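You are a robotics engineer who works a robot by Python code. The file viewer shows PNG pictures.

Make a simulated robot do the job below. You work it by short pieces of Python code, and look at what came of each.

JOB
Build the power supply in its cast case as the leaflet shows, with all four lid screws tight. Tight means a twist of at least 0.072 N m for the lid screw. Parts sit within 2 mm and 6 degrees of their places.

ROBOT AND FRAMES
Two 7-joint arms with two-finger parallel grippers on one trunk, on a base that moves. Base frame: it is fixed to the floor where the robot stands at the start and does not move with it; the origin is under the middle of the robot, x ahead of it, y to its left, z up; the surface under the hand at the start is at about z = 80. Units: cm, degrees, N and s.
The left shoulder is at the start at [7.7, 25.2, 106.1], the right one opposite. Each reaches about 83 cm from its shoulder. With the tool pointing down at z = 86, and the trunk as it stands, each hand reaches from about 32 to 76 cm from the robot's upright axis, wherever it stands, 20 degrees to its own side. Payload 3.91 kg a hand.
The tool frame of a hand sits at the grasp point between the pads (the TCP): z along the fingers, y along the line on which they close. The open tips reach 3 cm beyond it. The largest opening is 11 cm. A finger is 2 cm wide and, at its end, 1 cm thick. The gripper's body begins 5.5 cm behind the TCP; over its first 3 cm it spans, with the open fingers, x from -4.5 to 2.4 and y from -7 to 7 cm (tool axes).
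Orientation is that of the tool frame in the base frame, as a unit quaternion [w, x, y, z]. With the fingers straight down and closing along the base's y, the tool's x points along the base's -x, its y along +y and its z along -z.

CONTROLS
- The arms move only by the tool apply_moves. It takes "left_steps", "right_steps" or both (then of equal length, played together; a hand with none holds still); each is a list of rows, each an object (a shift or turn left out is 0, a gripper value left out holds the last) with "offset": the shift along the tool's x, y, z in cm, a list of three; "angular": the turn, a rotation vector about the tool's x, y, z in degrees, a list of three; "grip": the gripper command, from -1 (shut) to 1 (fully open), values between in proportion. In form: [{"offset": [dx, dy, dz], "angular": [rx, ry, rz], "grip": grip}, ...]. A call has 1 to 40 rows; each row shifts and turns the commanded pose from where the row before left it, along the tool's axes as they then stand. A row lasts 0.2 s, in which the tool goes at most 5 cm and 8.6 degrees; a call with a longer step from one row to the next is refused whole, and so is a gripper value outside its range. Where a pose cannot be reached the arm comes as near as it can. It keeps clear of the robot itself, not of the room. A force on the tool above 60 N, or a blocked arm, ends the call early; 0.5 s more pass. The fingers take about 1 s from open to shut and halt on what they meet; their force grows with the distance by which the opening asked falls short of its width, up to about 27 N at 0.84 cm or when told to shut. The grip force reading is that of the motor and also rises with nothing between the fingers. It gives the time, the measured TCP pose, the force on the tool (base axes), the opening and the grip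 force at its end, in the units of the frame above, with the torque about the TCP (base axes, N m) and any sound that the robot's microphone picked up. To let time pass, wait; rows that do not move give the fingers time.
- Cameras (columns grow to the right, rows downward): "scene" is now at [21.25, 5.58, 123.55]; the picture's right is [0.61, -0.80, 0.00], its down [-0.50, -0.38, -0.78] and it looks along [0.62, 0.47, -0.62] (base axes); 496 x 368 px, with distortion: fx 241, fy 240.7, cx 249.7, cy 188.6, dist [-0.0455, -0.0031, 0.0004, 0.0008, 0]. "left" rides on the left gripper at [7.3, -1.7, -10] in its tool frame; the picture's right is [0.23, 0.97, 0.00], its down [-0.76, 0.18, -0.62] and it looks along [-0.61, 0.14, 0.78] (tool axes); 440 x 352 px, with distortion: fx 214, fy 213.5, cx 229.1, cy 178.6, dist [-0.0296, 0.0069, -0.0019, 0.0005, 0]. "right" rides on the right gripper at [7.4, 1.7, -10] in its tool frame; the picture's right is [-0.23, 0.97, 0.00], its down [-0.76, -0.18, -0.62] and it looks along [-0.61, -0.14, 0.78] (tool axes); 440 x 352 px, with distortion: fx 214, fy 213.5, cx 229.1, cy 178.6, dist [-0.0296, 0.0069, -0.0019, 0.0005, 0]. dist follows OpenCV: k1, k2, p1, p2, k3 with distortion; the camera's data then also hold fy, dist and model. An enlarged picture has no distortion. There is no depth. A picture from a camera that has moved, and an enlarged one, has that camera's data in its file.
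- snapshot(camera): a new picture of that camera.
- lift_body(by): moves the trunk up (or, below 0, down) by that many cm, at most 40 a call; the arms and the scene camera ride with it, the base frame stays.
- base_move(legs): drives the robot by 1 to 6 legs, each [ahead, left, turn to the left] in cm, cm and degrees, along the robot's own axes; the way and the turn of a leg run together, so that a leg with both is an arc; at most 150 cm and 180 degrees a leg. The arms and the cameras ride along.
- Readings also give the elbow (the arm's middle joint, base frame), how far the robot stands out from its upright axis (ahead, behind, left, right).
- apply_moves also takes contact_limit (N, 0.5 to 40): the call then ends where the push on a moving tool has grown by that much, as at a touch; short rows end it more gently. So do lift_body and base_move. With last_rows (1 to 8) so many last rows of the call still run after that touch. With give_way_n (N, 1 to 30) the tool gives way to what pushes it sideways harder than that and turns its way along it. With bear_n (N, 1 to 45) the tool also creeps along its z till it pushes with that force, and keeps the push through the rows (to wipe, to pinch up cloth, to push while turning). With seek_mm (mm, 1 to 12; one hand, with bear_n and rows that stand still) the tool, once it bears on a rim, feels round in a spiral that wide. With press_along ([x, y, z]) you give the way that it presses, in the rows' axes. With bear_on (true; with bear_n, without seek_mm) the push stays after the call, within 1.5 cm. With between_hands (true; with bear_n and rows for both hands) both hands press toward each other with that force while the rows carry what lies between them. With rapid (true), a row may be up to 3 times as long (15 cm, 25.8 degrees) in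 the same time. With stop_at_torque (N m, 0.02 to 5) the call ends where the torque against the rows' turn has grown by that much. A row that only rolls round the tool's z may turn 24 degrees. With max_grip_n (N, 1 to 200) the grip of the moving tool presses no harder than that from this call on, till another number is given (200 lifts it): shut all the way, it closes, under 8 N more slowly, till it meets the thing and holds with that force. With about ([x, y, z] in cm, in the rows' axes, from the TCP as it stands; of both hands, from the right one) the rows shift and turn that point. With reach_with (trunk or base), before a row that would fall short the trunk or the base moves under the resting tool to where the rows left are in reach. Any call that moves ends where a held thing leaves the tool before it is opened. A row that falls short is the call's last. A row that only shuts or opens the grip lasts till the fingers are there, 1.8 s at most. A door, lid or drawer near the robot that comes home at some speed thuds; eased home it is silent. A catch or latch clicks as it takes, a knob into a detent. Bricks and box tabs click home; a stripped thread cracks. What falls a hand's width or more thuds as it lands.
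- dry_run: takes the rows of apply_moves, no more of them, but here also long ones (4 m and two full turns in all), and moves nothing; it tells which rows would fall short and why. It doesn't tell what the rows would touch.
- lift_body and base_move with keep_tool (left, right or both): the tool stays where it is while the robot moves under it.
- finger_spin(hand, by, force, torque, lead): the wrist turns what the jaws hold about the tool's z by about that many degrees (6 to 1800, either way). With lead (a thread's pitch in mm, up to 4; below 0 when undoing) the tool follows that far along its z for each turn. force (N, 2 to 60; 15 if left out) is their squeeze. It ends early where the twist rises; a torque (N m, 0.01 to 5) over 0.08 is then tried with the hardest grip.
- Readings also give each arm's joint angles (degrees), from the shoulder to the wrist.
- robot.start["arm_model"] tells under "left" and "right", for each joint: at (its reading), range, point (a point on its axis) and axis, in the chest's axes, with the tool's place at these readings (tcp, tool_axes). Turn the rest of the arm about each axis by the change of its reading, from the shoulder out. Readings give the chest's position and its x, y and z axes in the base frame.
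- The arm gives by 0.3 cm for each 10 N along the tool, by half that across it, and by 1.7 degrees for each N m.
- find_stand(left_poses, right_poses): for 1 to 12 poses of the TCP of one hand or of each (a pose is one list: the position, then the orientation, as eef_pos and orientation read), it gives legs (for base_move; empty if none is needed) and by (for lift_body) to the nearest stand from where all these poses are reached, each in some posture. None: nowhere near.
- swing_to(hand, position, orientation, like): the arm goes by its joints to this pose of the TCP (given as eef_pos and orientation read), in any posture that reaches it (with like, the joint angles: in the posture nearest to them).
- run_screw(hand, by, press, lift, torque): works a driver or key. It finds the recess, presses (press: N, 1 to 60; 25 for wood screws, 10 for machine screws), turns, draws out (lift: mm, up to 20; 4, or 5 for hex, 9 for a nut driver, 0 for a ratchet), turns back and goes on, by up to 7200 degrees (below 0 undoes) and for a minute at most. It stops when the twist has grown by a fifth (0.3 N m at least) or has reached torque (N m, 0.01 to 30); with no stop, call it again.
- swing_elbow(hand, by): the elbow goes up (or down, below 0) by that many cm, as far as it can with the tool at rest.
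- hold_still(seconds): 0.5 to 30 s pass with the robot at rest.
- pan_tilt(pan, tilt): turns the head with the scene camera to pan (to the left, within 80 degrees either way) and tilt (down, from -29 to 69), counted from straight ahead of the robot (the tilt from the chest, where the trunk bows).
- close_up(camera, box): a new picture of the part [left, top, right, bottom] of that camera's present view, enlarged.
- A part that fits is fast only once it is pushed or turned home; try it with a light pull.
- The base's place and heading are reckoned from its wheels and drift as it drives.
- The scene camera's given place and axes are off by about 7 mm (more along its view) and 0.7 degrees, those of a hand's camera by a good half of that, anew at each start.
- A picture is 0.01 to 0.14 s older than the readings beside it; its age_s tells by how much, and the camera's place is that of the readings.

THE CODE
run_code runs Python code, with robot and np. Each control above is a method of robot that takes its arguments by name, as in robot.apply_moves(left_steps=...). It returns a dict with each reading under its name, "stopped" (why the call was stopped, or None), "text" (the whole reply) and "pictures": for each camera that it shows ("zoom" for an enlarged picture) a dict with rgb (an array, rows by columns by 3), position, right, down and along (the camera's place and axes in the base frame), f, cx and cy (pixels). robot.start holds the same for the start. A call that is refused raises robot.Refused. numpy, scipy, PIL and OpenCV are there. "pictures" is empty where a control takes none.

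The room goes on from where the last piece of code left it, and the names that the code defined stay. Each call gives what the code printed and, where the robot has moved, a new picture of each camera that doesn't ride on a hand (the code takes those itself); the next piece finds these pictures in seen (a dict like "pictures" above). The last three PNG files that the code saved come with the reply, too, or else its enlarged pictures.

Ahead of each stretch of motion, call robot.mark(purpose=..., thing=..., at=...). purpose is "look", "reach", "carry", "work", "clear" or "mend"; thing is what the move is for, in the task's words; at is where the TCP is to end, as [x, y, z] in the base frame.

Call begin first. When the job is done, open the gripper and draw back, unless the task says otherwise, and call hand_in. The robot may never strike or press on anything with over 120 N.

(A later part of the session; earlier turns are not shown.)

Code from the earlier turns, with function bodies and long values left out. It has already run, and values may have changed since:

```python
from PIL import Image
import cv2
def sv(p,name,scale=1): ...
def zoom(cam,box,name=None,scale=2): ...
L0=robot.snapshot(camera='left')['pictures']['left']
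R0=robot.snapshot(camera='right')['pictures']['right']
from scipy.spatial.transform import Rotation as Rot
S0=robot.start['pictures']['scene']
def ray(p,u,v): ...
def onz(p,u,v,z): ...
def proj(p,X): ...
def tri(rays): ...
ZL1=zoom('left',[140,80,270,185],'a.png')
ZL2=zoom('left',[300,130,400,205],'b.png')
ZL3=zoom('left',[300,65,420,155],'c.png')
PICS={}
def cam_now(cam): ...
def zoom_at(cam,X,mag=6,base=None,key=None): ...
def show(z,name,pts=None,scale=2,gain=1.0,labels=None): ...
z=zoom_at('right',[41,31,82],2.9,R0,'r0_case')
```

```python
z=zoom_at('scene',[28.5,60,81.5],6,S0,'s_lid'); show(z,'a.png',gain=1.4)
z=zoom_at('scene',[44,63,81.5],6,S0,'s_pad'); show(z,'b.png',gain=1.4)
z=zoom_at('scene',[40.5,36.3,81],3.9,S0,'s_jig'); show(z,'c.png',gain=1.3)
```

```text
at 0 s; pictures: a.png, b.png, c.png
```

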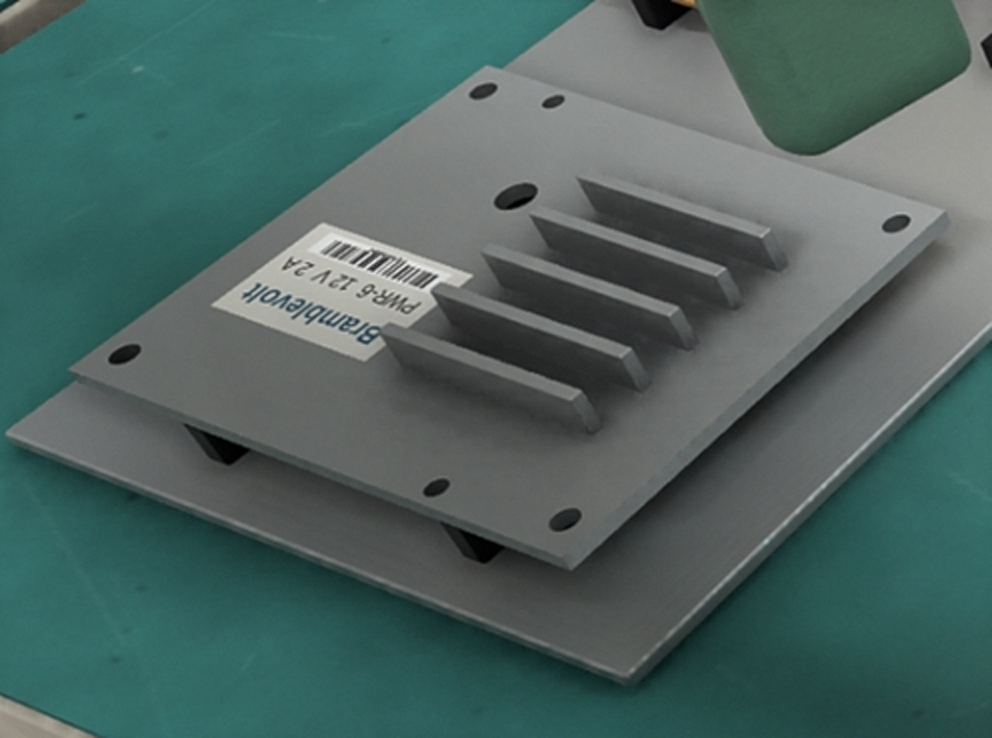

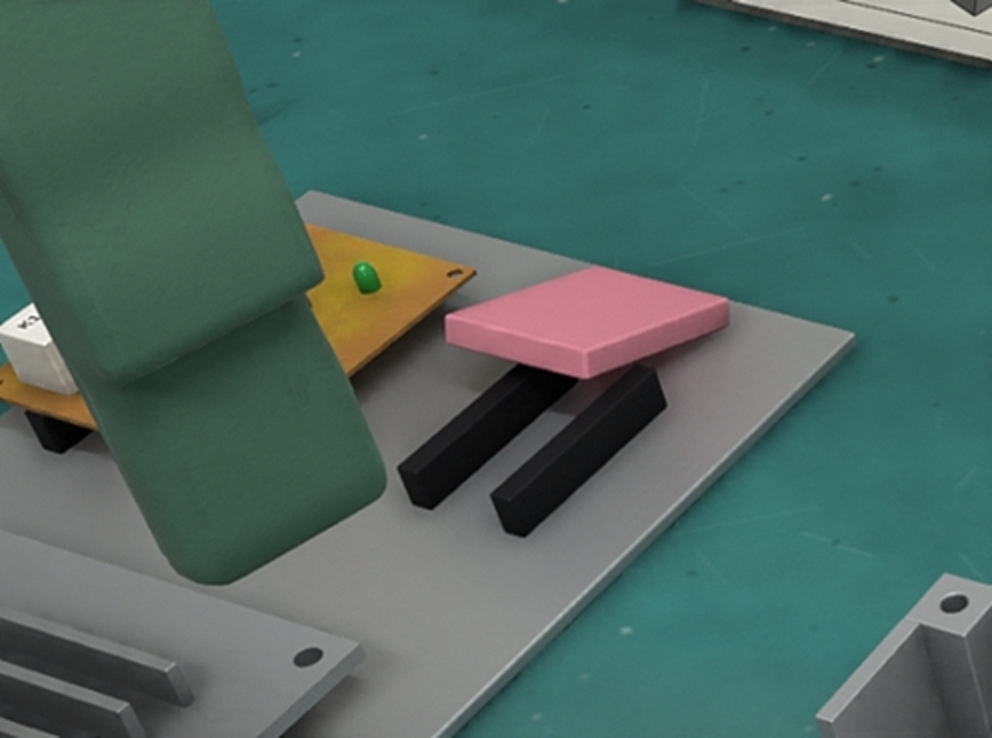

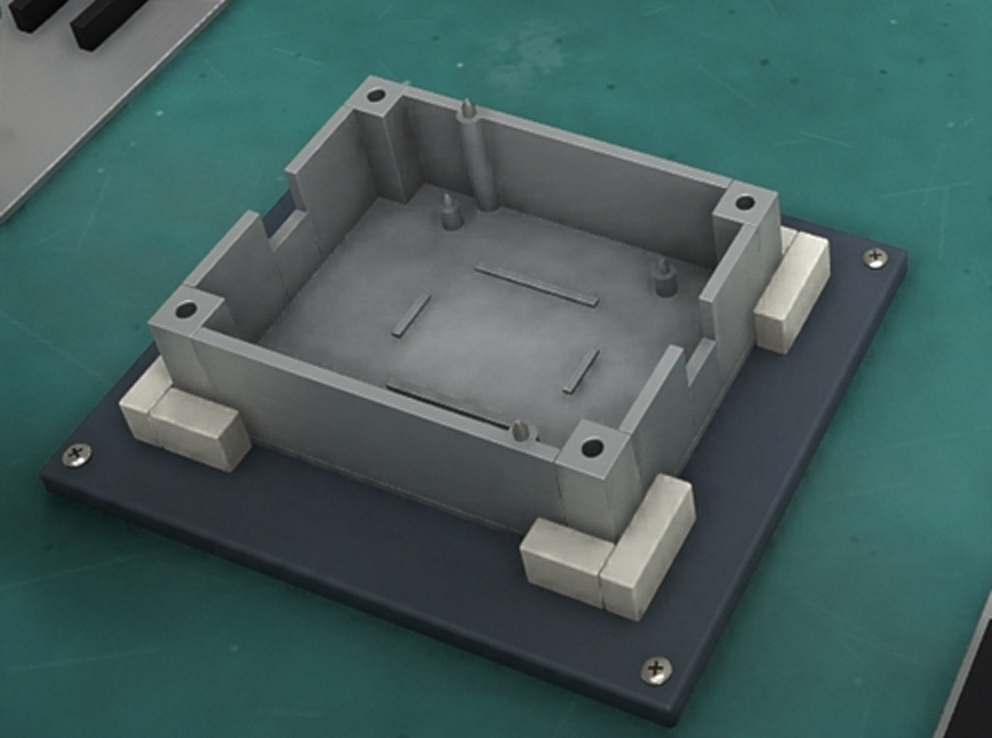

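```python
from scipy.optimize import least_squares
from scipy import ndimage as ndi
def blob(z,u,v,r=12,dark=True):
    g=z['rgb'].astype(float).mean(2); H,W=g.shape
    u0,v0=int(round(u)),int(round(v))
    x0,x1,y0,y1=max(0,u0-r),min(W,u0+r+1),max(0,v0-r),min(H,v0+r+1)
    s=cv2.resize(g[y0:y1,x0:x1],None,fx=4,fy=4,interpolation=cv2.INTER_CUBIC)
    cu,cv_=int((u-x0+.5)*4),int((v-y0+.5)*4)
    inner=np.median(s[cv_-4:cv_+5,cu-4:cu+5]); outer=np.percentile(s,70)
    m=s<(inner*0.35+outer*0.65)
    lab,n=ndi.label(m); m=ndi.binary_fill_holes(lab==lab[cv_,cu])
    yy,xx=np.nonzero(m)
    if xx.min()==0 or yy.min()==0 or xx.max()==s.shape[1]-1 or yy.max()==s.shape[0]-1: return None
    return (xx.mean()+.5)/4-.5+x0,(yy.mean()+.5)/4-.5+y0,np.sqrt(m.sum()/np.pi)/4
OBS={}
def add(key,d,hole=False,scale=2,r=12,sig=None):
    z=PICS[key]
    for n,(u,v) in d.items():
        u=(u+.5)/scale-.5; v=(v+.5)/scale-.5; s=sig or 0.8
        if hole:
            b=blob(z,u,v,r)
            if b is None or np.hypot(b[0]-u,b[1]-v)>max(2.5,r/5): print('blob fail',key,n,b,u,v)
            else: u,v=b[:2]; s=sig or 0.35
        OBS[(key,n)]=(u,v,s)
add('s_case',dict(NL=(150,351),FL=(375,98),FR=(811,225),NR=(631,514)),True,r=9)
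add('s_case',dict(pinF=(484,102),pinN=(545,483),bFL=(459,211),bFR=(715,288)))
add('s_jig',dict(jNL=(76,454),jNR=(656,668),jFR=(875,257)))
add('l0_jig',dict(NR=(177,325),NL=(670,297),FL=(679,586),FR=(253,607)),True,r=8)
add('l0_jig',dict(jNR=(84,163),jNL=(767,121),jFL=(762,577),jFR=(211,604)))
add('l0_case',dict(bFL=(584,481),bFR=(243,499),pinF=(556,611),pinN=(102,204)))
add('r0_case',dict(NR=(757,253),FR=(759,572)),True,r=10)
add('r0_case',dict(jNR=(527,190),jFR=(574,649)))
add('s_box',dict(s1=(225,368),s2=(380,423),s3=(541,480),s4=(709,539),lens=(750,292),bkFL=(171,289),bkFR=(811,508),bkNR=(782,689),bkNL=(110,443),lbFL=(667,209),lbFR=(848,266),lbNR=(822,434),lbNL=(628,371)),sig=1.0)
add('l0_box',dict(s1=(578,259),s2=(430,268),s3=(282,277),s4=(134,286),lens=(255,504),bkFL=(705,318),bkFR=(126,352),bkNR=(28,195),bkNL=(640,157),lbFL=(400,553),lbFR=(247,562),lbNR=(151,411),lbNL=(313,401)),sig=1.0)
add('r0_box',dict(s1=(604,142),s2=(460,217),s3=(324,289),s4=(195,358),lens=(280,537),bkFL=(691,164),bkFR=(151,443),bkNR=(90,316),bkNL=(656,9),lbFL=(369,549),lbFR=(233,615),lbNR=(176,492),lbNL=(317,420)),sig=1.0)
add('s_lid',dict(lNL=(124,354),lNR=(565,519),lFL=(483,91),lFR=(896,223),lpN=(436,487),lpF=(553,101)),True,r=13)
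add('s_lid',dict(lLens=(516,196)),True,r=17)
add('l0_lid',dict(lNL=(739,181),lNR=(186,215),lFL=(586,534),lFR=(111,560),lpN=(327,192),lpF=(510,549)),True,r=10)
add('l0_lid',dict(lLens=(473,457)),True,r=14)
add('s_lid',dict(trNL=(6,433),trNR=(630,679)))
add('l0_lid',dict(trNL=(839,73),trNR=(65,122)))
add('s_pad',dict(pcbFR=(455,272),padNL=(447,317),padNLb=(449,343),trFL=(311,191),led=(363,264)),sig=1.2)
add('l0_board',dict(pcbFR=(308,495),padNL=(254,452),padNLb=(247,431),trFL=(554,530),led=(391,473)),sig=1.2)
CORR={c:np.zeros(6) for c in ('scene','left','right')}
def fix(z,corr=None,extra=None):
    c=(corr or CORR)[z['cam']]
    R=np.stack([z['right'],z['down'],z['along']],1)
    U,_,Vt=np.linalg.svd(R); R=U@Vt
    R2=R@Rot.from_rotvec(np.radians(c[3:])).as_matrix()
    q=dict(z); q['position']=z['position']+R@c[:3]; q['right'],q['down'],q['along']=R2.T
    return q
PTS={}
def ba(verbose=True,extra=None):
    names=sorted({n for k,n in OBS}); use=[]
    for n in names:
        ks=[k for k,m in OBS if m==n]
        P=np.array([PICS[k]['position'] for k in ks])
        if len(ks)>1 and np.ptp(P,axis=0).max()>3:
            use.append(n); PTS[n]=tri([ray(fix(PICS[k]),*OBS[(k,n)][:2]) for k in ks])[0]
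    cams=list(CORR); keys=sorted({k for k,n in OBS if n in use})
    tab={k:([use.index(n) for kk,n in OBS if kk==k and n in use],np.array([OBS[(kk,n)] for kk,n in OBS if kk==k and n in use])) for k in keys}
    pri={c:(np.array([.35,.35,.55,.4,.4,.4]) if c.startswith('scene') else np.array([.2,.2,.3,.25,.25,.25])) for c in cams}
    nc=6*len(cams)
    def res(x,det=False):
        corr={c:x[6*i:6*i+6] for i,c in enumerate(cams)}; X=x[nc:].reshape(-1,3)
        out=[corr[c]/pri[c] for c in cams]; D={}
        for k in keys:
            idx,o=tab[k]; e=proj(fix(PICS[k],corr),X[idx])-o[:,:2]; D[k]=e
            out.append((e/o[:,2:3]).ravel())
        if extra: out.append(extra(dict(zip(use,X)),corr))
        return D if det else np.concatenate(out)
    x0=np.concatenate([CORR[c] for c in cams]+[PTS[n] for n in use])
    s=least_squares(res,x0,loss='soft_l1',f_scale=2)
    sd=np.sqrt(np.diag(np.linalg.inv(s.jac.T@s.jac)))
    for i,c in enumerate(cams):
        CORR[c]=s.x[6*i:6*i+6]; print(c,CORR[c],'sd',sd[6*i:6*i+6])
    for i,n in enumerate(use): PTS[n]=s.x[nc+3*i:nc+3*i+3]
    D=res(s.x,True)
    for k in keys:
        e=np.hypot(*D[k].T); print(k,'rms %.2f'%np.sqrt((e**2).mean()),[(use[tab[k][0][j]],round(float(e[j]),1)) for j in np.nonzero(e>2)[0]])
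    if verbose:
        for i,n in enumerate(use): print(n,PTS[n],sd[nc+3*i:nc+3*i+3])
def level(P,corr):
    o=[]
    for g in (['NL','NR','FL','FR'],['jNL','jNR','jFR','jFL'],['lNL','lNR','lFL','lFR','lpN','lpF'],['s1','s2','s3','s4'],['trNL','trNR','trFL']):
        zz=np.array([P[n][2] for n in g if n in P]); o+=list((zz-zz.mean())/0.01)
    return np.array(o)
ba(extra=level)
```

```text
scene [ 0.34 -0.05  1.23 -0.73  0.24 -0.17] sd [0.21 0.17 0.25 0.12 0.16 0.13]
left [ 0.03 -0.18 -0.56 -0.19  0.12  0.1 ] sd [0.2  0.17 0.25 0.17 0.15 0.15]
right [ 0.07  0.09  0.11  0.1  -0.1   0.15] sd [0.19 0.17 0.24 0.19 0.19 0.16]
l0_board rms 0.49 []
l0_box rms 0.59 []
l0_case rms 0.66 []
l0_jig rms 0.19 []
l0_lid rms 0.18 []
r0_box rms 0.61 []
r0_case rms 0.20 []
s_box rms 0.74 []
s_case rms 0.54 []
s_jig rms 0.33 []
s_lid rms 0.19 []
s_pad rms 0.47 []
FL [43.34 42.85 84.89] [0.3  0.28 0.4 ]
FR [46.78 31.34 84.89] [0.32 0.2  0.4 ]
NL [35.09 40.39 84.89] [0.25 0.25 0.4 ]
NR [38.52 28.88 84.89] [0.26 0.18 0.4 ]
bFL [43.35 40.38 82.37] [0.3  0.26 0.43]
bFR [45.37 33.43 82.46] [0.31 0.21 0.42]
bkFL [42.75 19.86 80.78] [0.29 0.17 0.44]
bkFR [46.34  8.   80.71] [0.32 0.2  0.45]
bkNL [39.51 18.92 80.79] [0.27 0.17 0.44]
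bkNR [43.07  7.06 80.73] [0.3  0.21 0.45]
jFR [50.15 29.51 80.87] [0.35 0.2  0.43]
jNL [31.71 42.19 80.87] [0.24 0.27 0.43]
jNR [36.71 25.53 80.87] [0.25 0.17 0.43]
lFL [32.55 66.81 81.68] [0.27 0.5  0.43]
lFR [35.98 55.3  81.68] [0.27 0.38 0.43]
lLens [31.37 62.7  81.68] [0.26 0.46 0.43]
lNL [24.29 64.35 81.68] [0.25 0.47 0.43]
lNR [27.72 52.84 81.68] [0.24 0.36 0.43]
lbFL [50.1  12.85 81.02] [0.35 0.19 0.44]
lbFR [51.16  9.44 80.98] [0.36 0.2  0.45]
lbNL [46.46 11.81 81.1 ] [0.32 0.19 0.44]
lbNR [47.51  8.4  81.08] [0.33 0.2  0.44]
led [43.86 66.2  82.08] [0.34 0.52 0.46]
lens [48.81 10.61 81.91] [0.34 0.19 0.44]
lpF [33.35 65.17 81.68] [0.27 0.48 0.43]
lpN [26.58 55.63 81.68] [0.24 0.38 0.43]
padNL [43.75 62.25 82.44] [0.33 0.48 0.45]
padNLb [43.58 62.22 81.81] [0.33 0.48 0.45]
pcbFR [45.41 65.13 81.41] [0.35 0.51 0.46]
pinF [44.56 40.09 85.43] [0.31 0.26 0.4 ]
pinN [37.72 30.49 85.45] [0.26 0.19 0.4 ]
s1 [41.65 17.82 81.49] [0.28 0.17 0.43]
s2 [42.51 14.93 81.49] [0.29 0.17 0.43]
s3 [43.37 12.04 81.49] [0.3  0.18 0.43]
s4 [44.24  9.14 81.49] [0.3  0.2  0.43]
trFL [45.99 73.49 79.91] [0.36 0.58 0.45]
trNL [22.   66.35 79.91] [0.26 0.5  0.45]
trNR [26.86 50.02 79.91] [0.23 0.34 0.45]
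at 0 s; pictures: none, as the robot has not moved
```

```python
def caseframe():
    global C0,EX,EY,HEAD
    C0=np.mean([PTS[n] for n in ('NL','NR','FL','FR')],0)
    a=(PTS['FL']+PTS['FR']-PTS['NL']-PTS['NR']); b=(PTS['FL']+PTS['NL']-PTS['FR']-PTS['NR'])
    HEAD=np.degrees(np.arctan2(a[1]-b[0],a[0]+b[1]))
    h=np.radians(HEAD); EX=np.array([np.cos(h),np.sin(h),0]); EY=np.array([-np.sin(h),np.cos(h),0])
    print('C0',C0,'head %.2f'%HEAD,'dims %.3f %.3f'%(np.linalg.norm(a)/2,np.linalg.norm(b)/2))
def tc(X): X=np.array(X)-C0; return np.stack([X@EX,X@EY,X[...,2]],-1)
def fc(a,b,c=0): return C0+a*EX+b*EY+np.array([0,0,c])
def P2(key,u,v,z,scale=2): return onz(fix(PICS[key]),(u+.5)/scale-.5,(v+.5)/scale-.5,z)
def R2(key,u,v,scale=2): return ray(fix(PICS[key]),(u+.5)/scale-.5,(v+.5)/scale-.5)
def T2(*obs):
    X,e=tri([R2(*o) for o in obs]); return X,np.array(e)
caseframe()
for n,a,b in [('ribF_L',(495,301),(503,404)),('ribF_R',(635,340),(317,414)),('ribL_F',(435,334),(532,341)),('ribL_N',(398,379),(528,272)),('ribR_F',(634,398),(269,355)),('ribR_N',(602,447),(257,286)),('ribN_L',(391,437),(483,207))]:
    X,e=T2(('s_case',*a),('l0_case',*b)); print(n,tc(X),e)
for n in ('bFL','bFR','pinF','pinN','padNL','padNLb','pcbFR'): print(n,tc(PTS[n]))
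X,e=T2(('s_pad',398,468),('l0_board',214,304)); print('rail',tc(X),X,e)
zr=X[2]
for p in [(398,468),(414,472),(492,495),(508,499),(655,371),(638,365)]: print('rail',tc(P2('s_pad',*p,zr)))
# pad pose
def padpts(x):
    R=Rot.from_euler('ZYX',x[3:6],degrees=True).as_matrix(); a,b,c=x[6:9]/2
    return x[:3]+np.array([[-a,b,c],[-a,-b,c],[a,-b,c],[a,b,c],[-a,b,-c],[-a,-b,-c],[a,-b,-c],[a,b,-c]])@R.T
padobs=[('s_pad',0,447,317),('s_pad',1,587,350),('s_pad',2,728,298),('s_pad',3,595,266),('s_pad',4,448,343),('s_pad',5,585,379),('s_pad',6,726,325),('l0_board',0,254,452),('l0_board',4,247,431)]
def padres(x):
    P=padpts(x); return np.concatenate([proj(fix(PICS[k]),P[i])[0]-[(u+.5)/2-.5,(v+.5)/2-.5] for k,i,u,v in padobs])
s=least_squares(padres,np.array([46,61,81.5,16,10,0,5,3.6,.6])); print(s.x,s.fun); print(tc(padpts(s.x)),padpts(s.x)[:,2]); PADX=s.x
```

```text
C0 [40.93 35.87 84.89] head 16.61 dims 8.617 12.014
ribF_L [ 2.32  1.99 -3.79] [0.03 0.03]
ribF_R [ 2.28 -1.97 -3.62] [0.02 0.02]
ribL_F [ 0.8   2.73 -3.68] [0.02 0.02]
ribL_N [-0.75  2.78 -3.66] [0.01 0.01]
ribR_F [ 0.82 -2.76 -3.7 ] [0.02 0.02]
ribR_N [-0.73 -2.75 -3.72] [0.02 0.02]
ribN_L [-2.2   2.   -3.72] [0.01 0.01]
bFL [ 3.6   3.64 -2.53]
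bFR [ 3.56 -3.61 -2.44]
pinF [4.69 3.01 0.53]
pinN [-4.61 -4.23  0.55]
padNL [10.25 24.48 -2.46]
padNLb [10.07 24.5  -3.09]
pcbFR [12.66 26.77 -3.49]
rail [ 6.69 23.21 -3.79] [40.71 60.02 81.1 ] [0.03 0.03]
rail [ 6.65 23.2  -3.79]
rail [ 6.67 22.76 -3.79]
rail [ 6.67 20.58 -3.79]
rail [ 6.69 20.15 -3.79]
rail [11.57 20.04 -3.79]
rail [11.61 20.56 -3.79]
[46.48 61.18 81.17 19.41 22.2   1.09  5.06  3.83  0.67] [ 0.03 -0.36 -0.41  0.58 -0.51  0.23  0.2   0.28 -0.24  0.14  0.6  -0.29  0.29 -0.48 -0.03  0.81  0.03 -0.71]
[[10.26 24.47 -2.42]
 [10.42 20.64 -2.49]
 [15.09 20.87 -4.4 ]
 [14.94 24.7  -4.34]
 [10.   24.47 -3.04]
 [10.16 20.64 -3.11]
 [14.84 20.87 -5.02]
 [14.68 24.7  -4.96]] [82.47 82.4  80.49 80.56 81.85 81.78 79.87 79.94]
at 0 s; pictures: none, as the robot has not moved
```

```python
LAST=dict(robot.start)
def Rq(q): return Rot.from_quat([q[1],q[2],q[3],q[0]]).as_matrix()
def qR(R): q=Rot.from_matrix(R).as_quat(); return [float(q[3]),float(q[0]),float(q[1]),float(q[2])]
DOWN=np.diag([-1.,1,-1])
def Ryaw(y,pitch=0,roll=0): return Rot.from_euler('ZYX',[y,pitch,roll],degrees=True).as_matrix()@DOWN
def pose(h='left'): return np.array(LAST[h+'_eef_pos'],float),Rq(LAST[h+'_orientation'])
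def G(w): return float(np.clip(2*w/11-1,-1,1))
def torows(p,R,path):
    rows=[]
    for it in path:
        p2,R2_=it[0],it[1]
        r=dict(offset=[float(v) for v in R.T@(p2-p)],angular=[float(v) for v in np.degrees(Rot.from_matrix(R.T@R2_).as_rotvec())])
        if len(it)>2 and it[2] is not None: r['grip']=it[2]
        rows.append(r); p,R=p2,R2_
    return rows
def dry(path,h='left'):
    r=robot.dry_run(**{h+'_steps':torows(*pose(h),path)}); print(r['text']); return r
up=np.array([0,0,1.])
Rp=Ryaw(*PADX[3:6]); pp=PADX[:3]-Rp[:,2]*2.9
H=HEAD
for sg in (-1,1):
    print('pad, turn',sg*90)
    dry([(pp-Rp[:,2]*7,Rp),(pp,Rp),(pp+up*10,Rp),(fc(0,0,8),Ryaw(H+sg*90)),(fc(0,0,-0.6),Ryaw(H+sg*90))])
print('board'); b=np.array([41.5,67.5,86.])
for y in (0,90,-90):
    dry([(b+up*8,Ryaw(H+y)),(b,Ryaw(H+y)),(b+up*8,Ryaw(H+y)),(fc(0,0,9),Ryaw(H+y-90)),(fc(0,0,2),Ryaw(H+y-90))])
print('lid'); b=np.array([30.7,57.8,85.])
for y,s in ((90,-1),(-90,1),(0,1),(0,-1)):
    dry([(b+up*8,Ryaw(H+y)),(b,Ryaw(H+y)),(b+up*8,Ryaw(H+y)),((b+up*8+fc(0,2,9))/2,Ryaw(H+y+s*90)),(fc(0,2,9),Ryaw(H+y+s*180)),(fc(0,2,3.5),Ryaw(H+y+s*180))])
```

```text
pad, turn -90
every row is in reach
pad, turn 90
every row is in reach
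board
every row is in reach
every row is in reach
every row is in reach
lid
every row is in reach
every row is in reach
left hand would fall short: row 5, 6 (row 5: joint 2, 7 at its end (1 is at the shoulder); short by 4.3 cm and 34.0 degrees; another posture of the arm reaches the last pose; with reach_with the robot looks for a place from which the rows are in reach)
every row is in reach
at 0 s; pictures: scene
```

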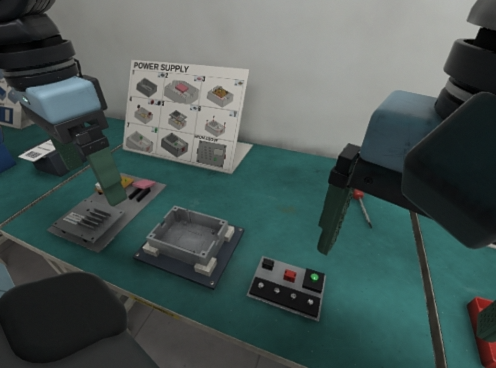

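```python
p,R=pose()
z=zoom_at('left',p+R@[0,-5.8,2.2],4,L0,'l0_fm'); show(z,'a.png',gain=1.5,pts=[p+R@[x,y,3] for x in(-1,1) for y in(-5.5,-6.5)])
z=zoom_at('left',p+R@[0,5.8,2.2],4,L0,'l0_fp'); show(z,'b.png',gain=1.5,pts=[p+R@[x,y,3] for x in(-1,1) for y in(5.5,6.5)])
z=zoom_at('scene',p+R@[0,-2,0.5],2.8,S0,'s_f'); show(fix(z),'c.png',gain=1.5,pts=[p+R@[x,y,3] for x in(-1,1) for y in(-5.5,-6.5,5.5,6.5)])
```

```text
at 0 s; pictures: a.png, b.png, c.png
```

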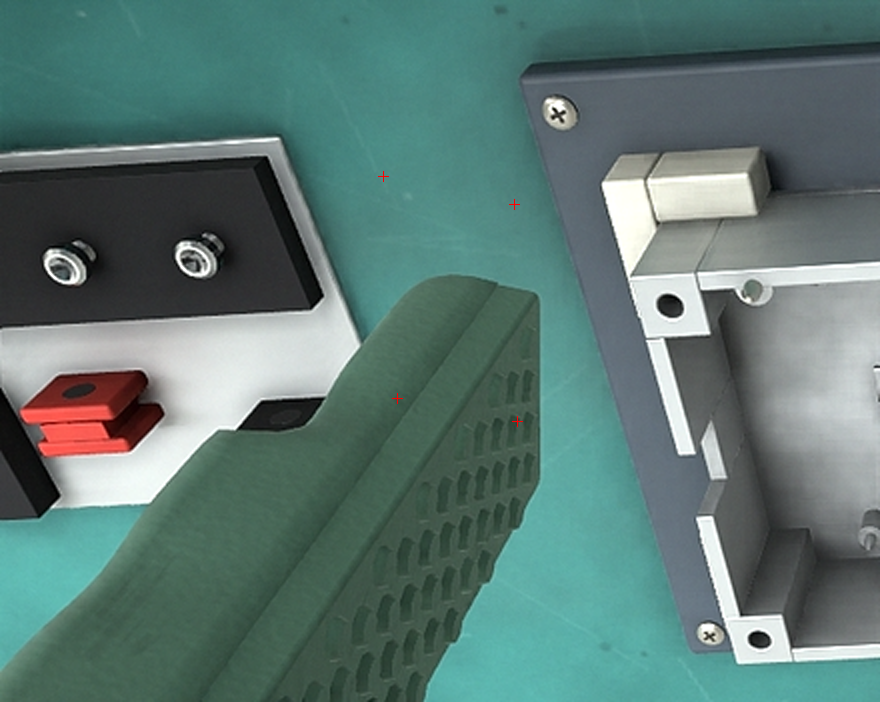

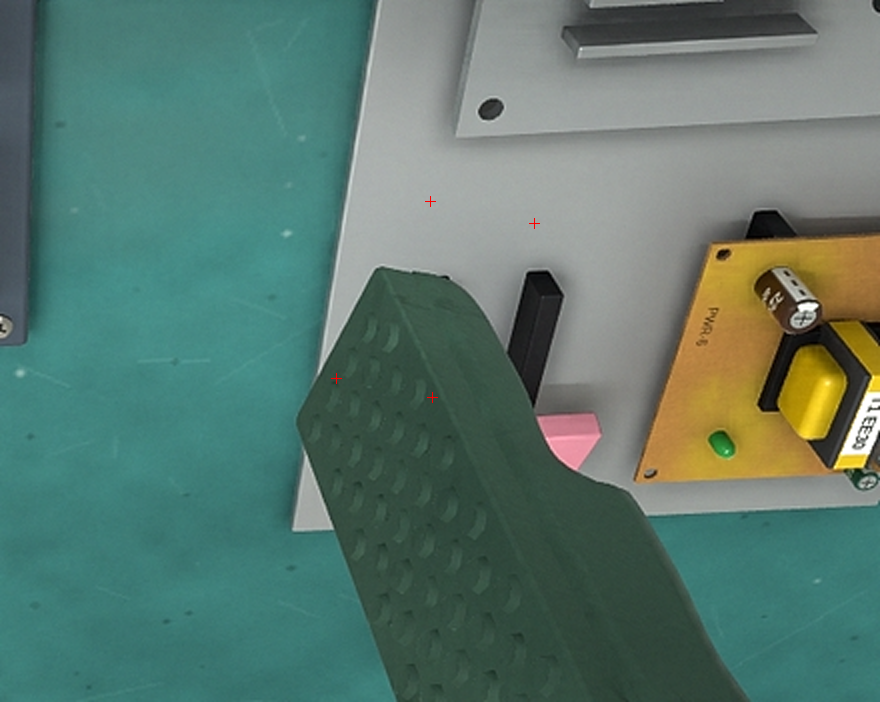

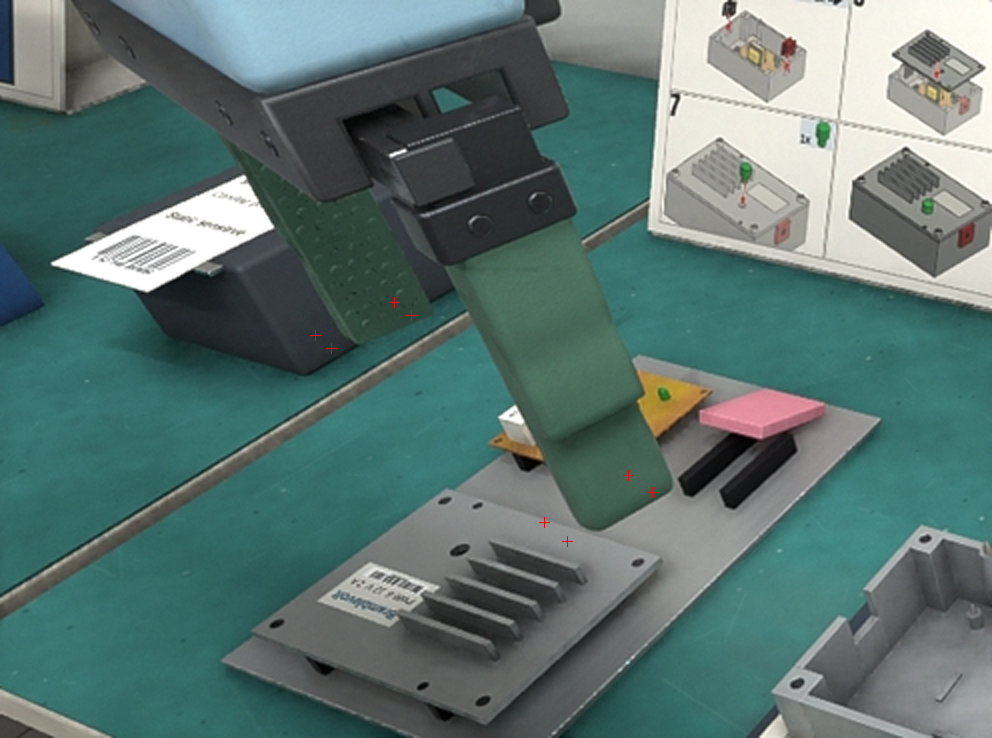

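```python
P0,R0t=pose()
for a,b in [((381,267),(358,344)),((297,421),(431,315))]:
    X,e=T2(('l0_fp',*a),('s_f',*b)); print(R0t.T@(X-P0),e)
def toolplane(key,u,v,axis,val,p,R,corr=None):
    o,d=ray(fix(PICS[key],corr),(u+.5)/2-.5,(v+.5)/2-.5); o=R.T@(o-p); d=R.T@d
    return o+d*(val-o[axis])/d[axis]
for corr in (None,{'left':np.zeros(6)}):
  for k,u,v,y in [('l0_fm',538,294,-5.49),('l0_fm',539,485,-5.49),('l0_fp',381,267,5.49),('l0_fp',297,421,5.49)]:
    print(toolplane(k,u,v,1,y,P0,R0t,corr),toolplane(k,u,v,2,3,P0,R0t,corr))
print(R0t.T@(L0['position']-P0))
z=zoom_at('scene',p+R@[0,5.5,2],6,S0,'s_fp'); show(fix(z),'a.png',gain=2)
pr,Rr=pose('right')
z=zoom_at('scene',pr+Rr@[0,5.5,1],4,S0,'s_rf'); show(fix(z),'b.png',gain=2,pts=[pr+Rr@[x,y,3] for x in(-1,1) for y in(5.5,6.5)])
z=zoom_at('right',pr+Rr@[0,5.8,2.2],4,R0,'r0_fp'); show(fix(z),'c.png',gain=1.5,pts=[pr+Rr@[x,y,3] for x in(-1,1) for y in(5.5,6.5)])
```

```text
[0.38 5.69 3.27] [0.01 0.01]
[-1.51  5.65  3.28] [0.06 0.06]
[ 0.44 -5.49  3.15] [ 0.52 -5.45  3.  ]
[-1.51 -5.49  3.16] [-1.4  -5.44  3.  ]
[0.57 5.49 2.9 ] [0.51 5.55 3.  ]
[-1.34  5.49  2.95] [-1.38  5.52  3.  ]
[-0.07 -5.49  3.6 ] [ 0.25 -5.32  3.  ]
[-2.04 -5.49  3.61] [-1.62 -5.31  3.  ]
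[0.15 5.49 3.21] [0.26 5.38 3.  ]
[-1.75  5.49  3.26] [-1.57  5.35  3.  ]
[ 7.23 -1.57 -9.89]
at 0 s; pictures: a.png, b.png, c.png
```

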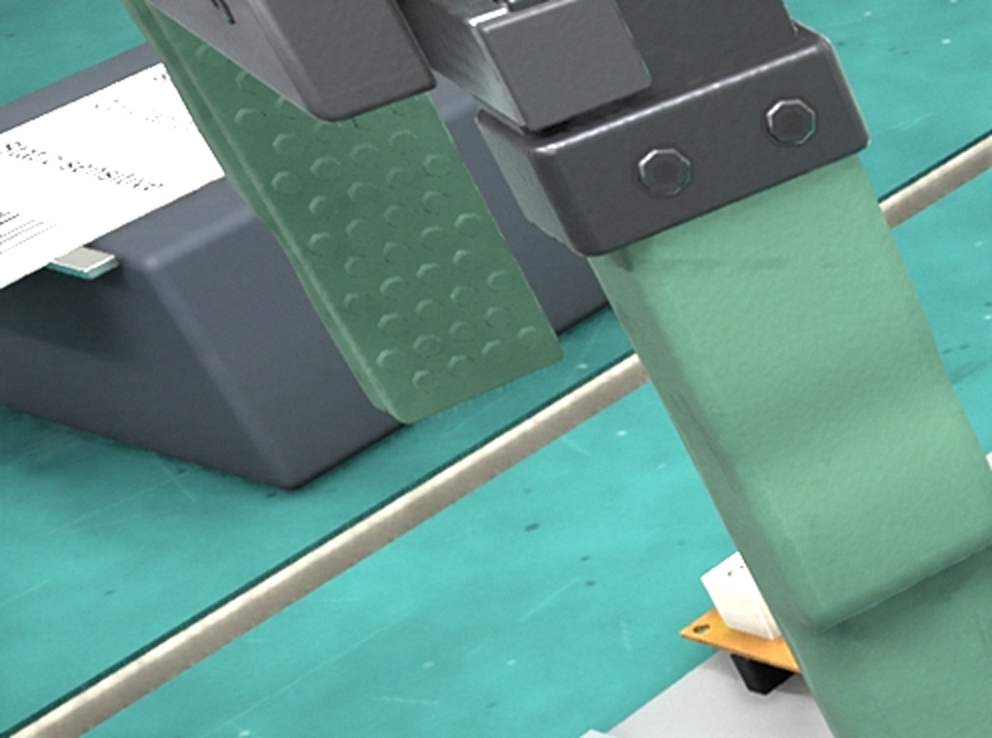

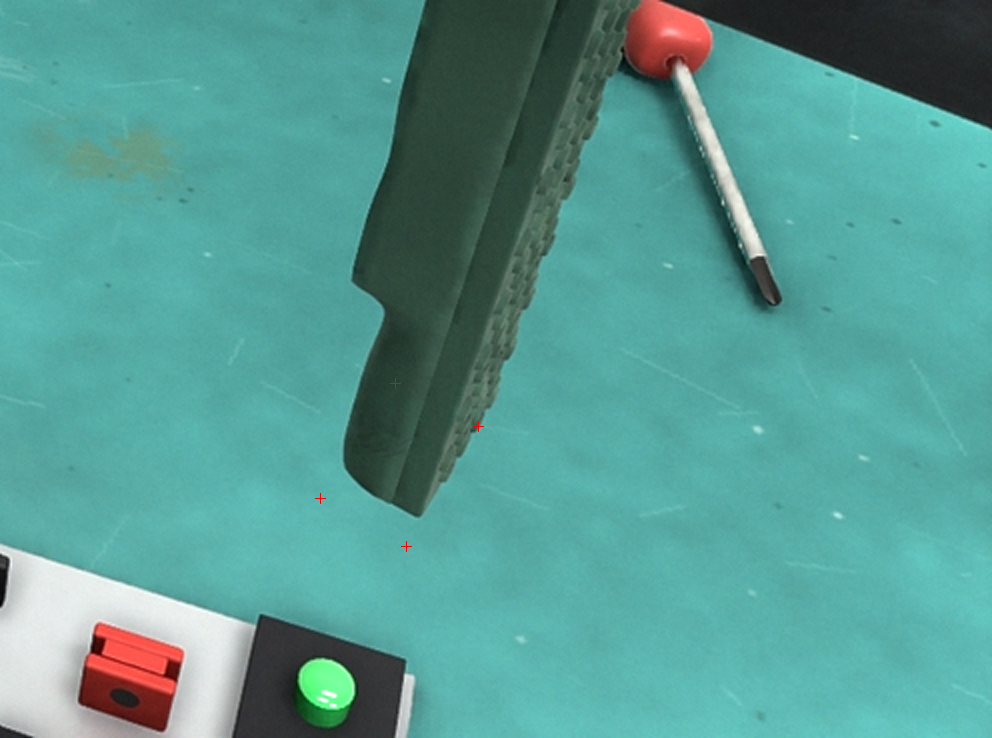

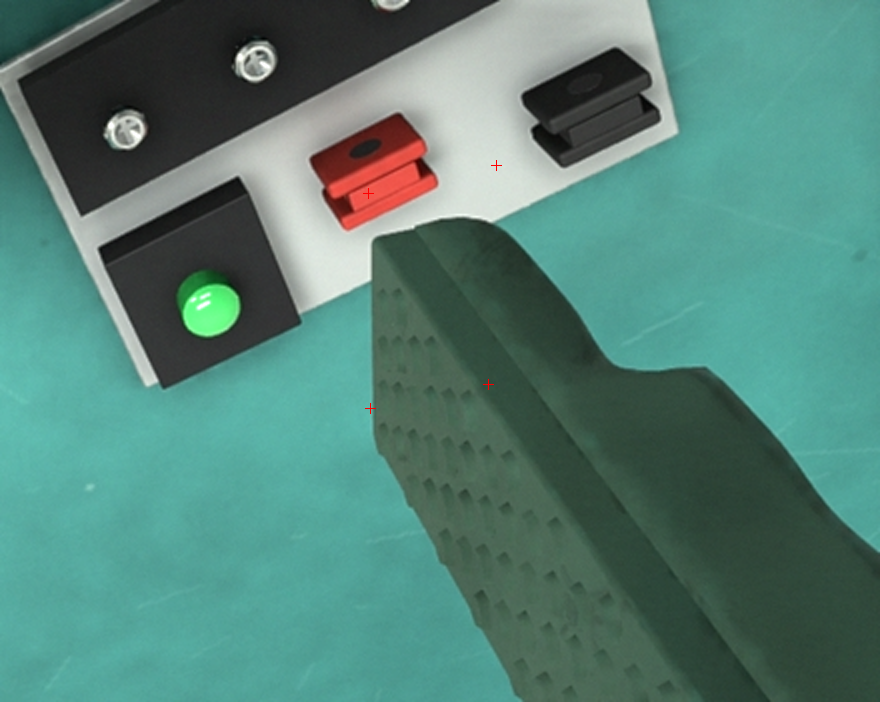

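```python
from scipy.spatial.transform import Slerp
LOG=[]
CMD={'left':pose('left'),'right':pose('right')}
def brief(r,h='left'):
    print('t',r['t'],'stopped:',r['stopped'],'| p',r[h+'_eef_pos'],'F',r[h+'_ft_force'],'T',r[h+'_torque'],'w',r[h+'_width'],'gf',r[h+'_finger_force'],'| q',r[h+'_joint angles'])
    for k in r:
        if k not in robot.start: print('  ',k,':',r[k])
def after(r,h='left'):
    LAST.update({k:v for k,v in r.items() if k!='pictures'}); LOG.append(r); brief(r,h); return r
def plan(start,wps,v=4.0,w=7.5,blend=4.0,grip=None,gat=0.3,rot=(0,1)):
    P=[start[0]]+[np.array(x[0],float) for x in wps]
    pts=[P[0]]
    for i in range(1,len(P)-1):
        a,b,c=P[i-1],P[i],P[i+1]; la,lc=np.linalg.norm(b-a),np.linalg.norm(c-b)
        ra=min(blend,la*0.5); rc=min(blend,lc*0.5)
        s,e=b+(a-b)/la*ra,b+(c-b)/lc*rc
        pts+=[pts[-1]+(s-pts[-1])*t for t in np.linspace(0,1,60)[1:]]
        pts+=[(1-t)**2*s+2*t*(1-t)*b+t*t*e for t in np.linspace(0,1,40)[1:]]
    pts+=[pts[-1]+(P[-1]-pts[-1])*t for t in np.linspace(0,1,60)[1:]]
    pts=np.array(pts); ds=np.linalg.norm(np.diff(pts,axis=0),axis=1)+1e-9; S=np.r_[0,np.cumsum(ds)]; u=S/S[-1]
    rv=wps[-1][2] if len(wps[-1])>2 else None
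    f=np.clip((u-rot[0])/(rot[1]-rot[0]),0,1); f=0.6*f+0.4*(3*f*f-2*f**3)
    if rv is None:
        d=Rot.from_matrix(wps[-1][1]@start[1].T).as_rotvec(); Rf=lambda t:Rot.from_rotvec(d*t).as_matrix()@start[1]; ang=np.degrees(np.linalg.norm(d))
    else:
        Rz=lambda t:Rot.from_rotvec([0,0,np.radians(rv*t)]).as_matrix()
        d=Rot.from_matrix(Rz(-1)@wps[-1][1]@start[1].T).as_rotvec(); Rf=lambda t:Rz(t)@Rot.from_rotvec(d*t).as_matrix()@start[1]; ang=abs(rv)+np.degrees(np.linalg.norm(d))
    T=np.r_[0,np.cumsum(np.maximum(ds/v,np.diff(f)*ang/w))]
    n=int(np.ceil(T[-1]))+2
    wt=np.ones(n); wt[0]=wt[-1]=0.3
    if n>3: wt[1]=wt[-2]=0.7
    tt=np.cumsum(wt)/wt.sum()*T[-1]
    return [(np.array([np.interp(t,T,pts[:,j]) for j in range(3)]),Rf(np.interp(t,T,f)),(grip if (grip is not None and np.interp(t,T,u)>=gat) else None)) for t in tt]
def go(wps,h='left',start=None,opts={},**kw):
    st=start or CMD[h]; path=plan(st,wps,**kw); rows=torows(*st,path)
    d=robot.dry_run(**{h+'_steps':rows})
    if 'every row is in reach' not in d['text']: raise RuntimeError(d['text'])
    r=robot.apply_moves(**{h+'_steps':rows},**opts); after(r,h)
    CMD[h]=(path[-1][0],path[-1][1]) if not r['stopped'] else pose(h)
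    p,R=pose(h); print(len(rows),'rows; read-aim',p-path[-1][0],np.degrees(Rot.from_matrix(R@path[-1][1].T).as_rotvec()))
    return r
def mark(purpose,thing,at): robot.mark(purpose=purpose,thing=thing,at=[float(x) for x in at])
pre=PADX[:3]-Rp@[-0.45,0,2.9+6]
mark('reach','thermal pad',pre)
r=go([(pre-Rp[:,2]*5,Rp),(pre,Rp)],grip=G(5.0),gat=0.2,rot=(0,0.85))
print(r['pictures'].keys())
L1=cam_now('left'); S1=cam_now('scene'); p,R=pose(); print(R.T@(L1['position']-p), CMD['left'][1].T@(L1['position']-CMD['left'][0]), S1['position'],S1['along'])
sv(L1,'a.png',2)
```

```text
t 3.0 stopped: None | p [49.39, 62.13, 89.65] F [-0.4, -0.6, -0.1] T [0.01, 0.01, 0.03] w 4.97 gf 0.1 | q [-33.4, 131.3, 22.7, 40.3, 135.4, -96.9, -5.9]
   left joints allow a turn about the tool's z of : [170.0, -180.0]
12 rows; read-aim [0.08 0.13 0.07] [-0.02 -0.05 -0.3 ]
dict_keys([])
[ 7.3  -1.83 -9.92] [  7.24  -1.7  -10.02] [ 21.27   5.57 123.55] [ 0.62  0.47 -0.62]
at 3 s; pictures: scene, a.png
```

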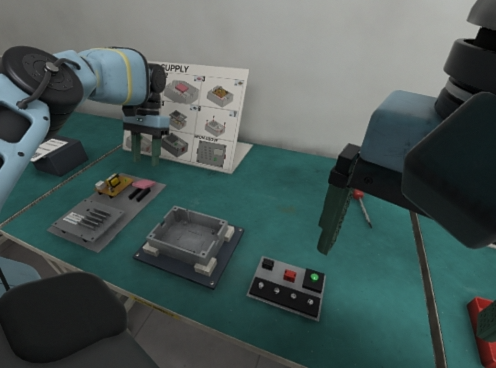

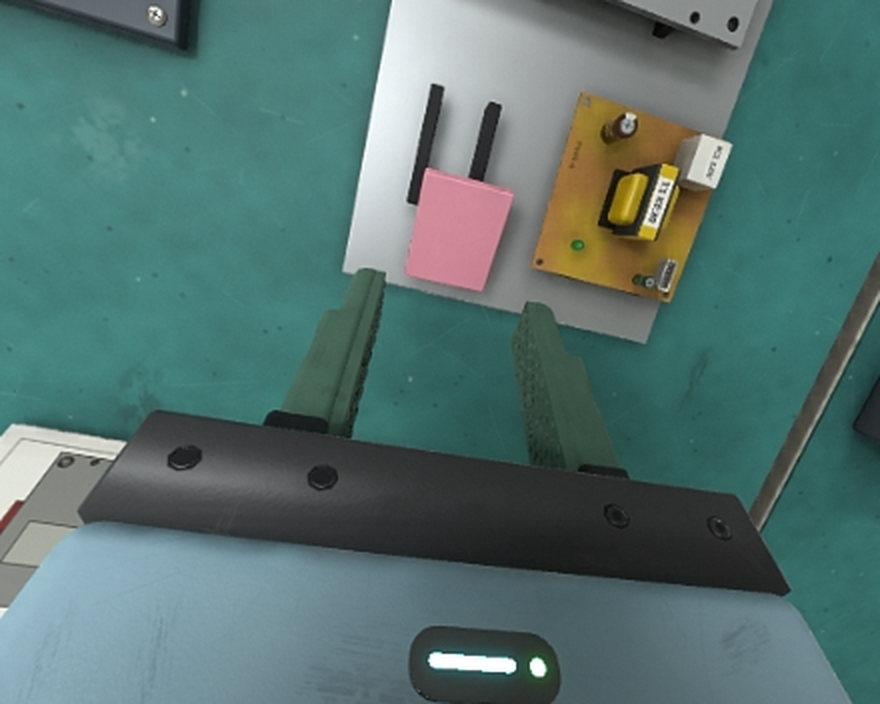

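```python
def zbox(cam,cu,cv,mag,key,scale=2):
    W,Hh=(496,368) if cam=='scene' else (440,352)
    u,v=cu/scale,cv/scale; w=W/mag/2;h=Hh/mag/2
    u=min(max(u,w),W-w); v=min(max(v,h),Hh-h)
    z=zoom(cam,[u-w,v-h,u+w,v+h]); z['cam']=cam; PICS[key]=z; return z
z=zbox('left',450,215,2.6,'l1_pad'); show(z,'a.png',gain=1.1)
z=zbox('left',635,215,2.6,'l1_board'); show(z,'b.png',gain=1.2)
z=zoom_at('scene',[42.5,66,81.5],6,S1,'s1_board'); show(z,'c.png',gain=1.4)
POSES={'l0':(P0,R0t),'l1':pose()}; CMDS={'l0':(P0,R0t),'l1':CMD['left']}; print(LOG[-1]['text'])
```

```text
t: 3.0
left_eef_pos: [49.39, 62.13, 89.65]
left_orientation: [-0.191, -0.161, 0.968, -0.023]
left_ft_force: [-0.4, -0.6, -0.1]
left_torque: [0.01, 0.01, 0.03]
left_width: 4.97
left_finger_force: 0.1
left_joint angles: [-33.4, 131.3, 22.7, 40.3, 135.4, -96.9, -5.9]
left_elbow: [29.61, 49.37, 112.71]
right_eef_pos: [36.57, 2.43, 108.42]
right_orientation: [0.0, 0.0, 1.0, 0.0]
right_ft_force: [0.0, -0.5, 0.1]
right_torque: [0.0, 0.01, 0.03]
right_width: 11.0
right_finger_force: 0.1
right_joint angles: [133.0, 3.9, -62.2, 101.2, -72.5, 115.2, -76.2]
right_elbow: [40.58, -24.69, 113.83]
left joints allow a turn about the tool's z of: [170.0, -180.0]
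trunk travel left (down, up): [-32.4, 19.1]
robot x, y, heading: [0.4, 0.25, -0.1]
stands out: [62.2, 31.2, 69.3, 32.2]
chest position: [5.95, 0.14, 107.14]
chest axes: [[0.8449, 0.0, -0.535], [0.0, 1.0, 0.0], [0.535, -0.0001, 0.8449]]
head pan, tilt: [37.2, 38.7]
at 3 s; pictures: a.png, b.png, c.png
```

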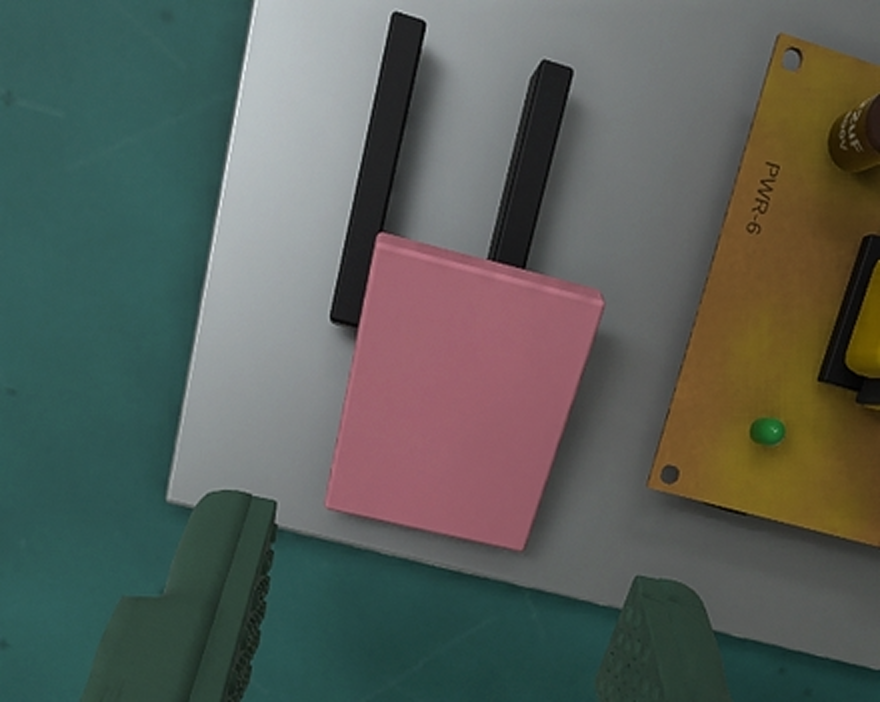

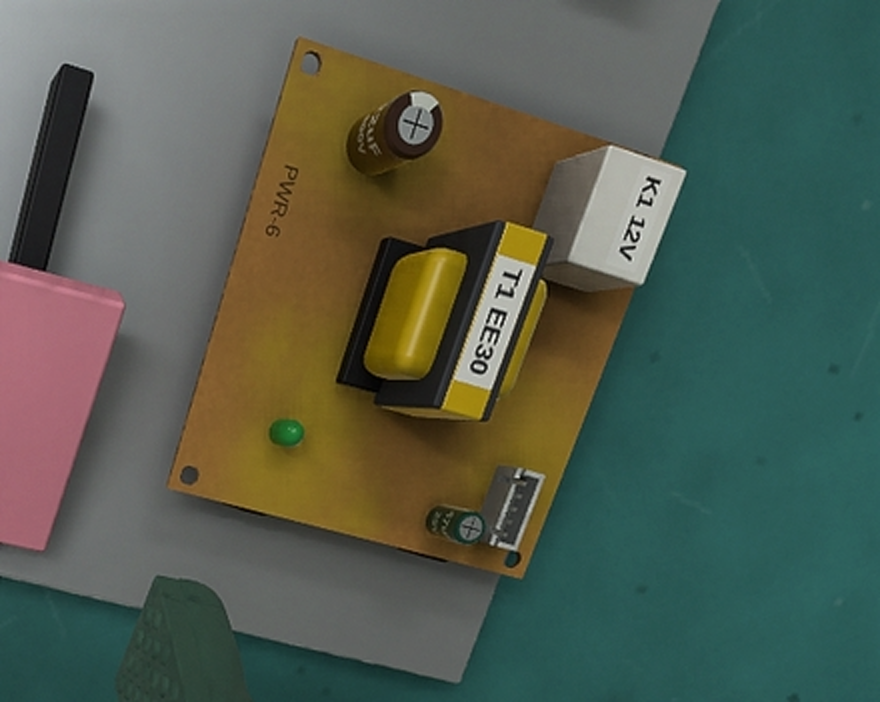

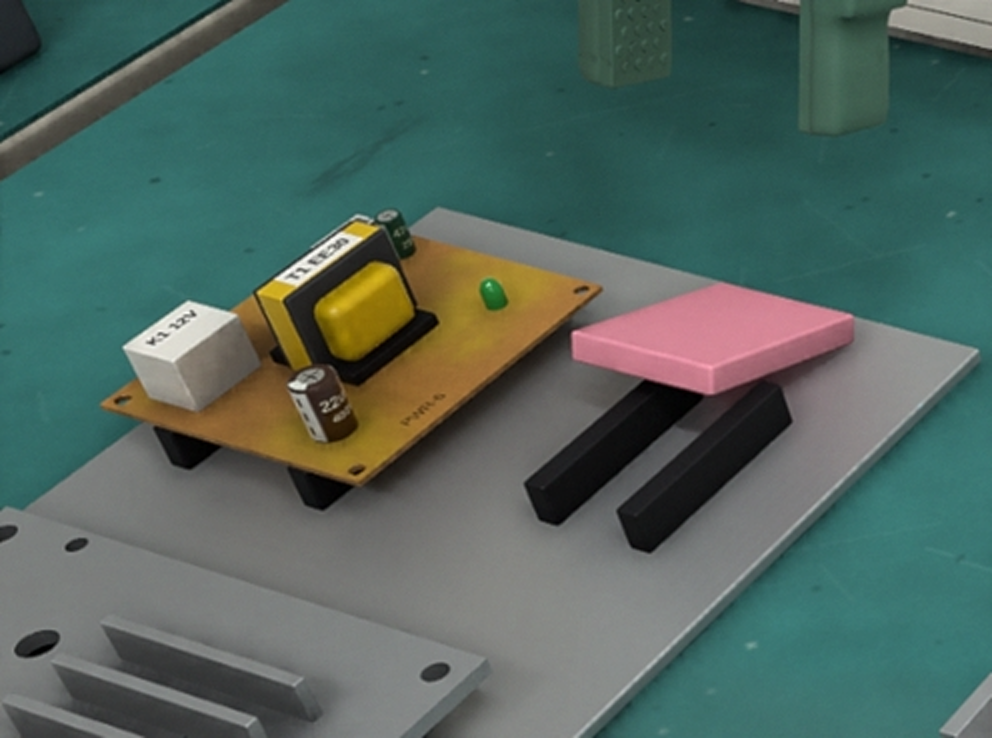

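```python
z=zbox('left',690,50,5,'l1_lid'); show(z,'a.png',gain=1.3)
z=zbox('left',150,50,5,'l1_jig'); show(z,'b.png',gain=1.3)
z=zoom_at('scene',pose()[0],6,S1,'s1_f'); p,R=CMD['left']; show(fix(z),'c.png',gain=1.6,pts=[p+R@[x,y,3] for x in(-1.45,.55) for y in(-2.5,2.5)])
```

```text
at 3 s; pictures: a.png, b.png, c.png
```

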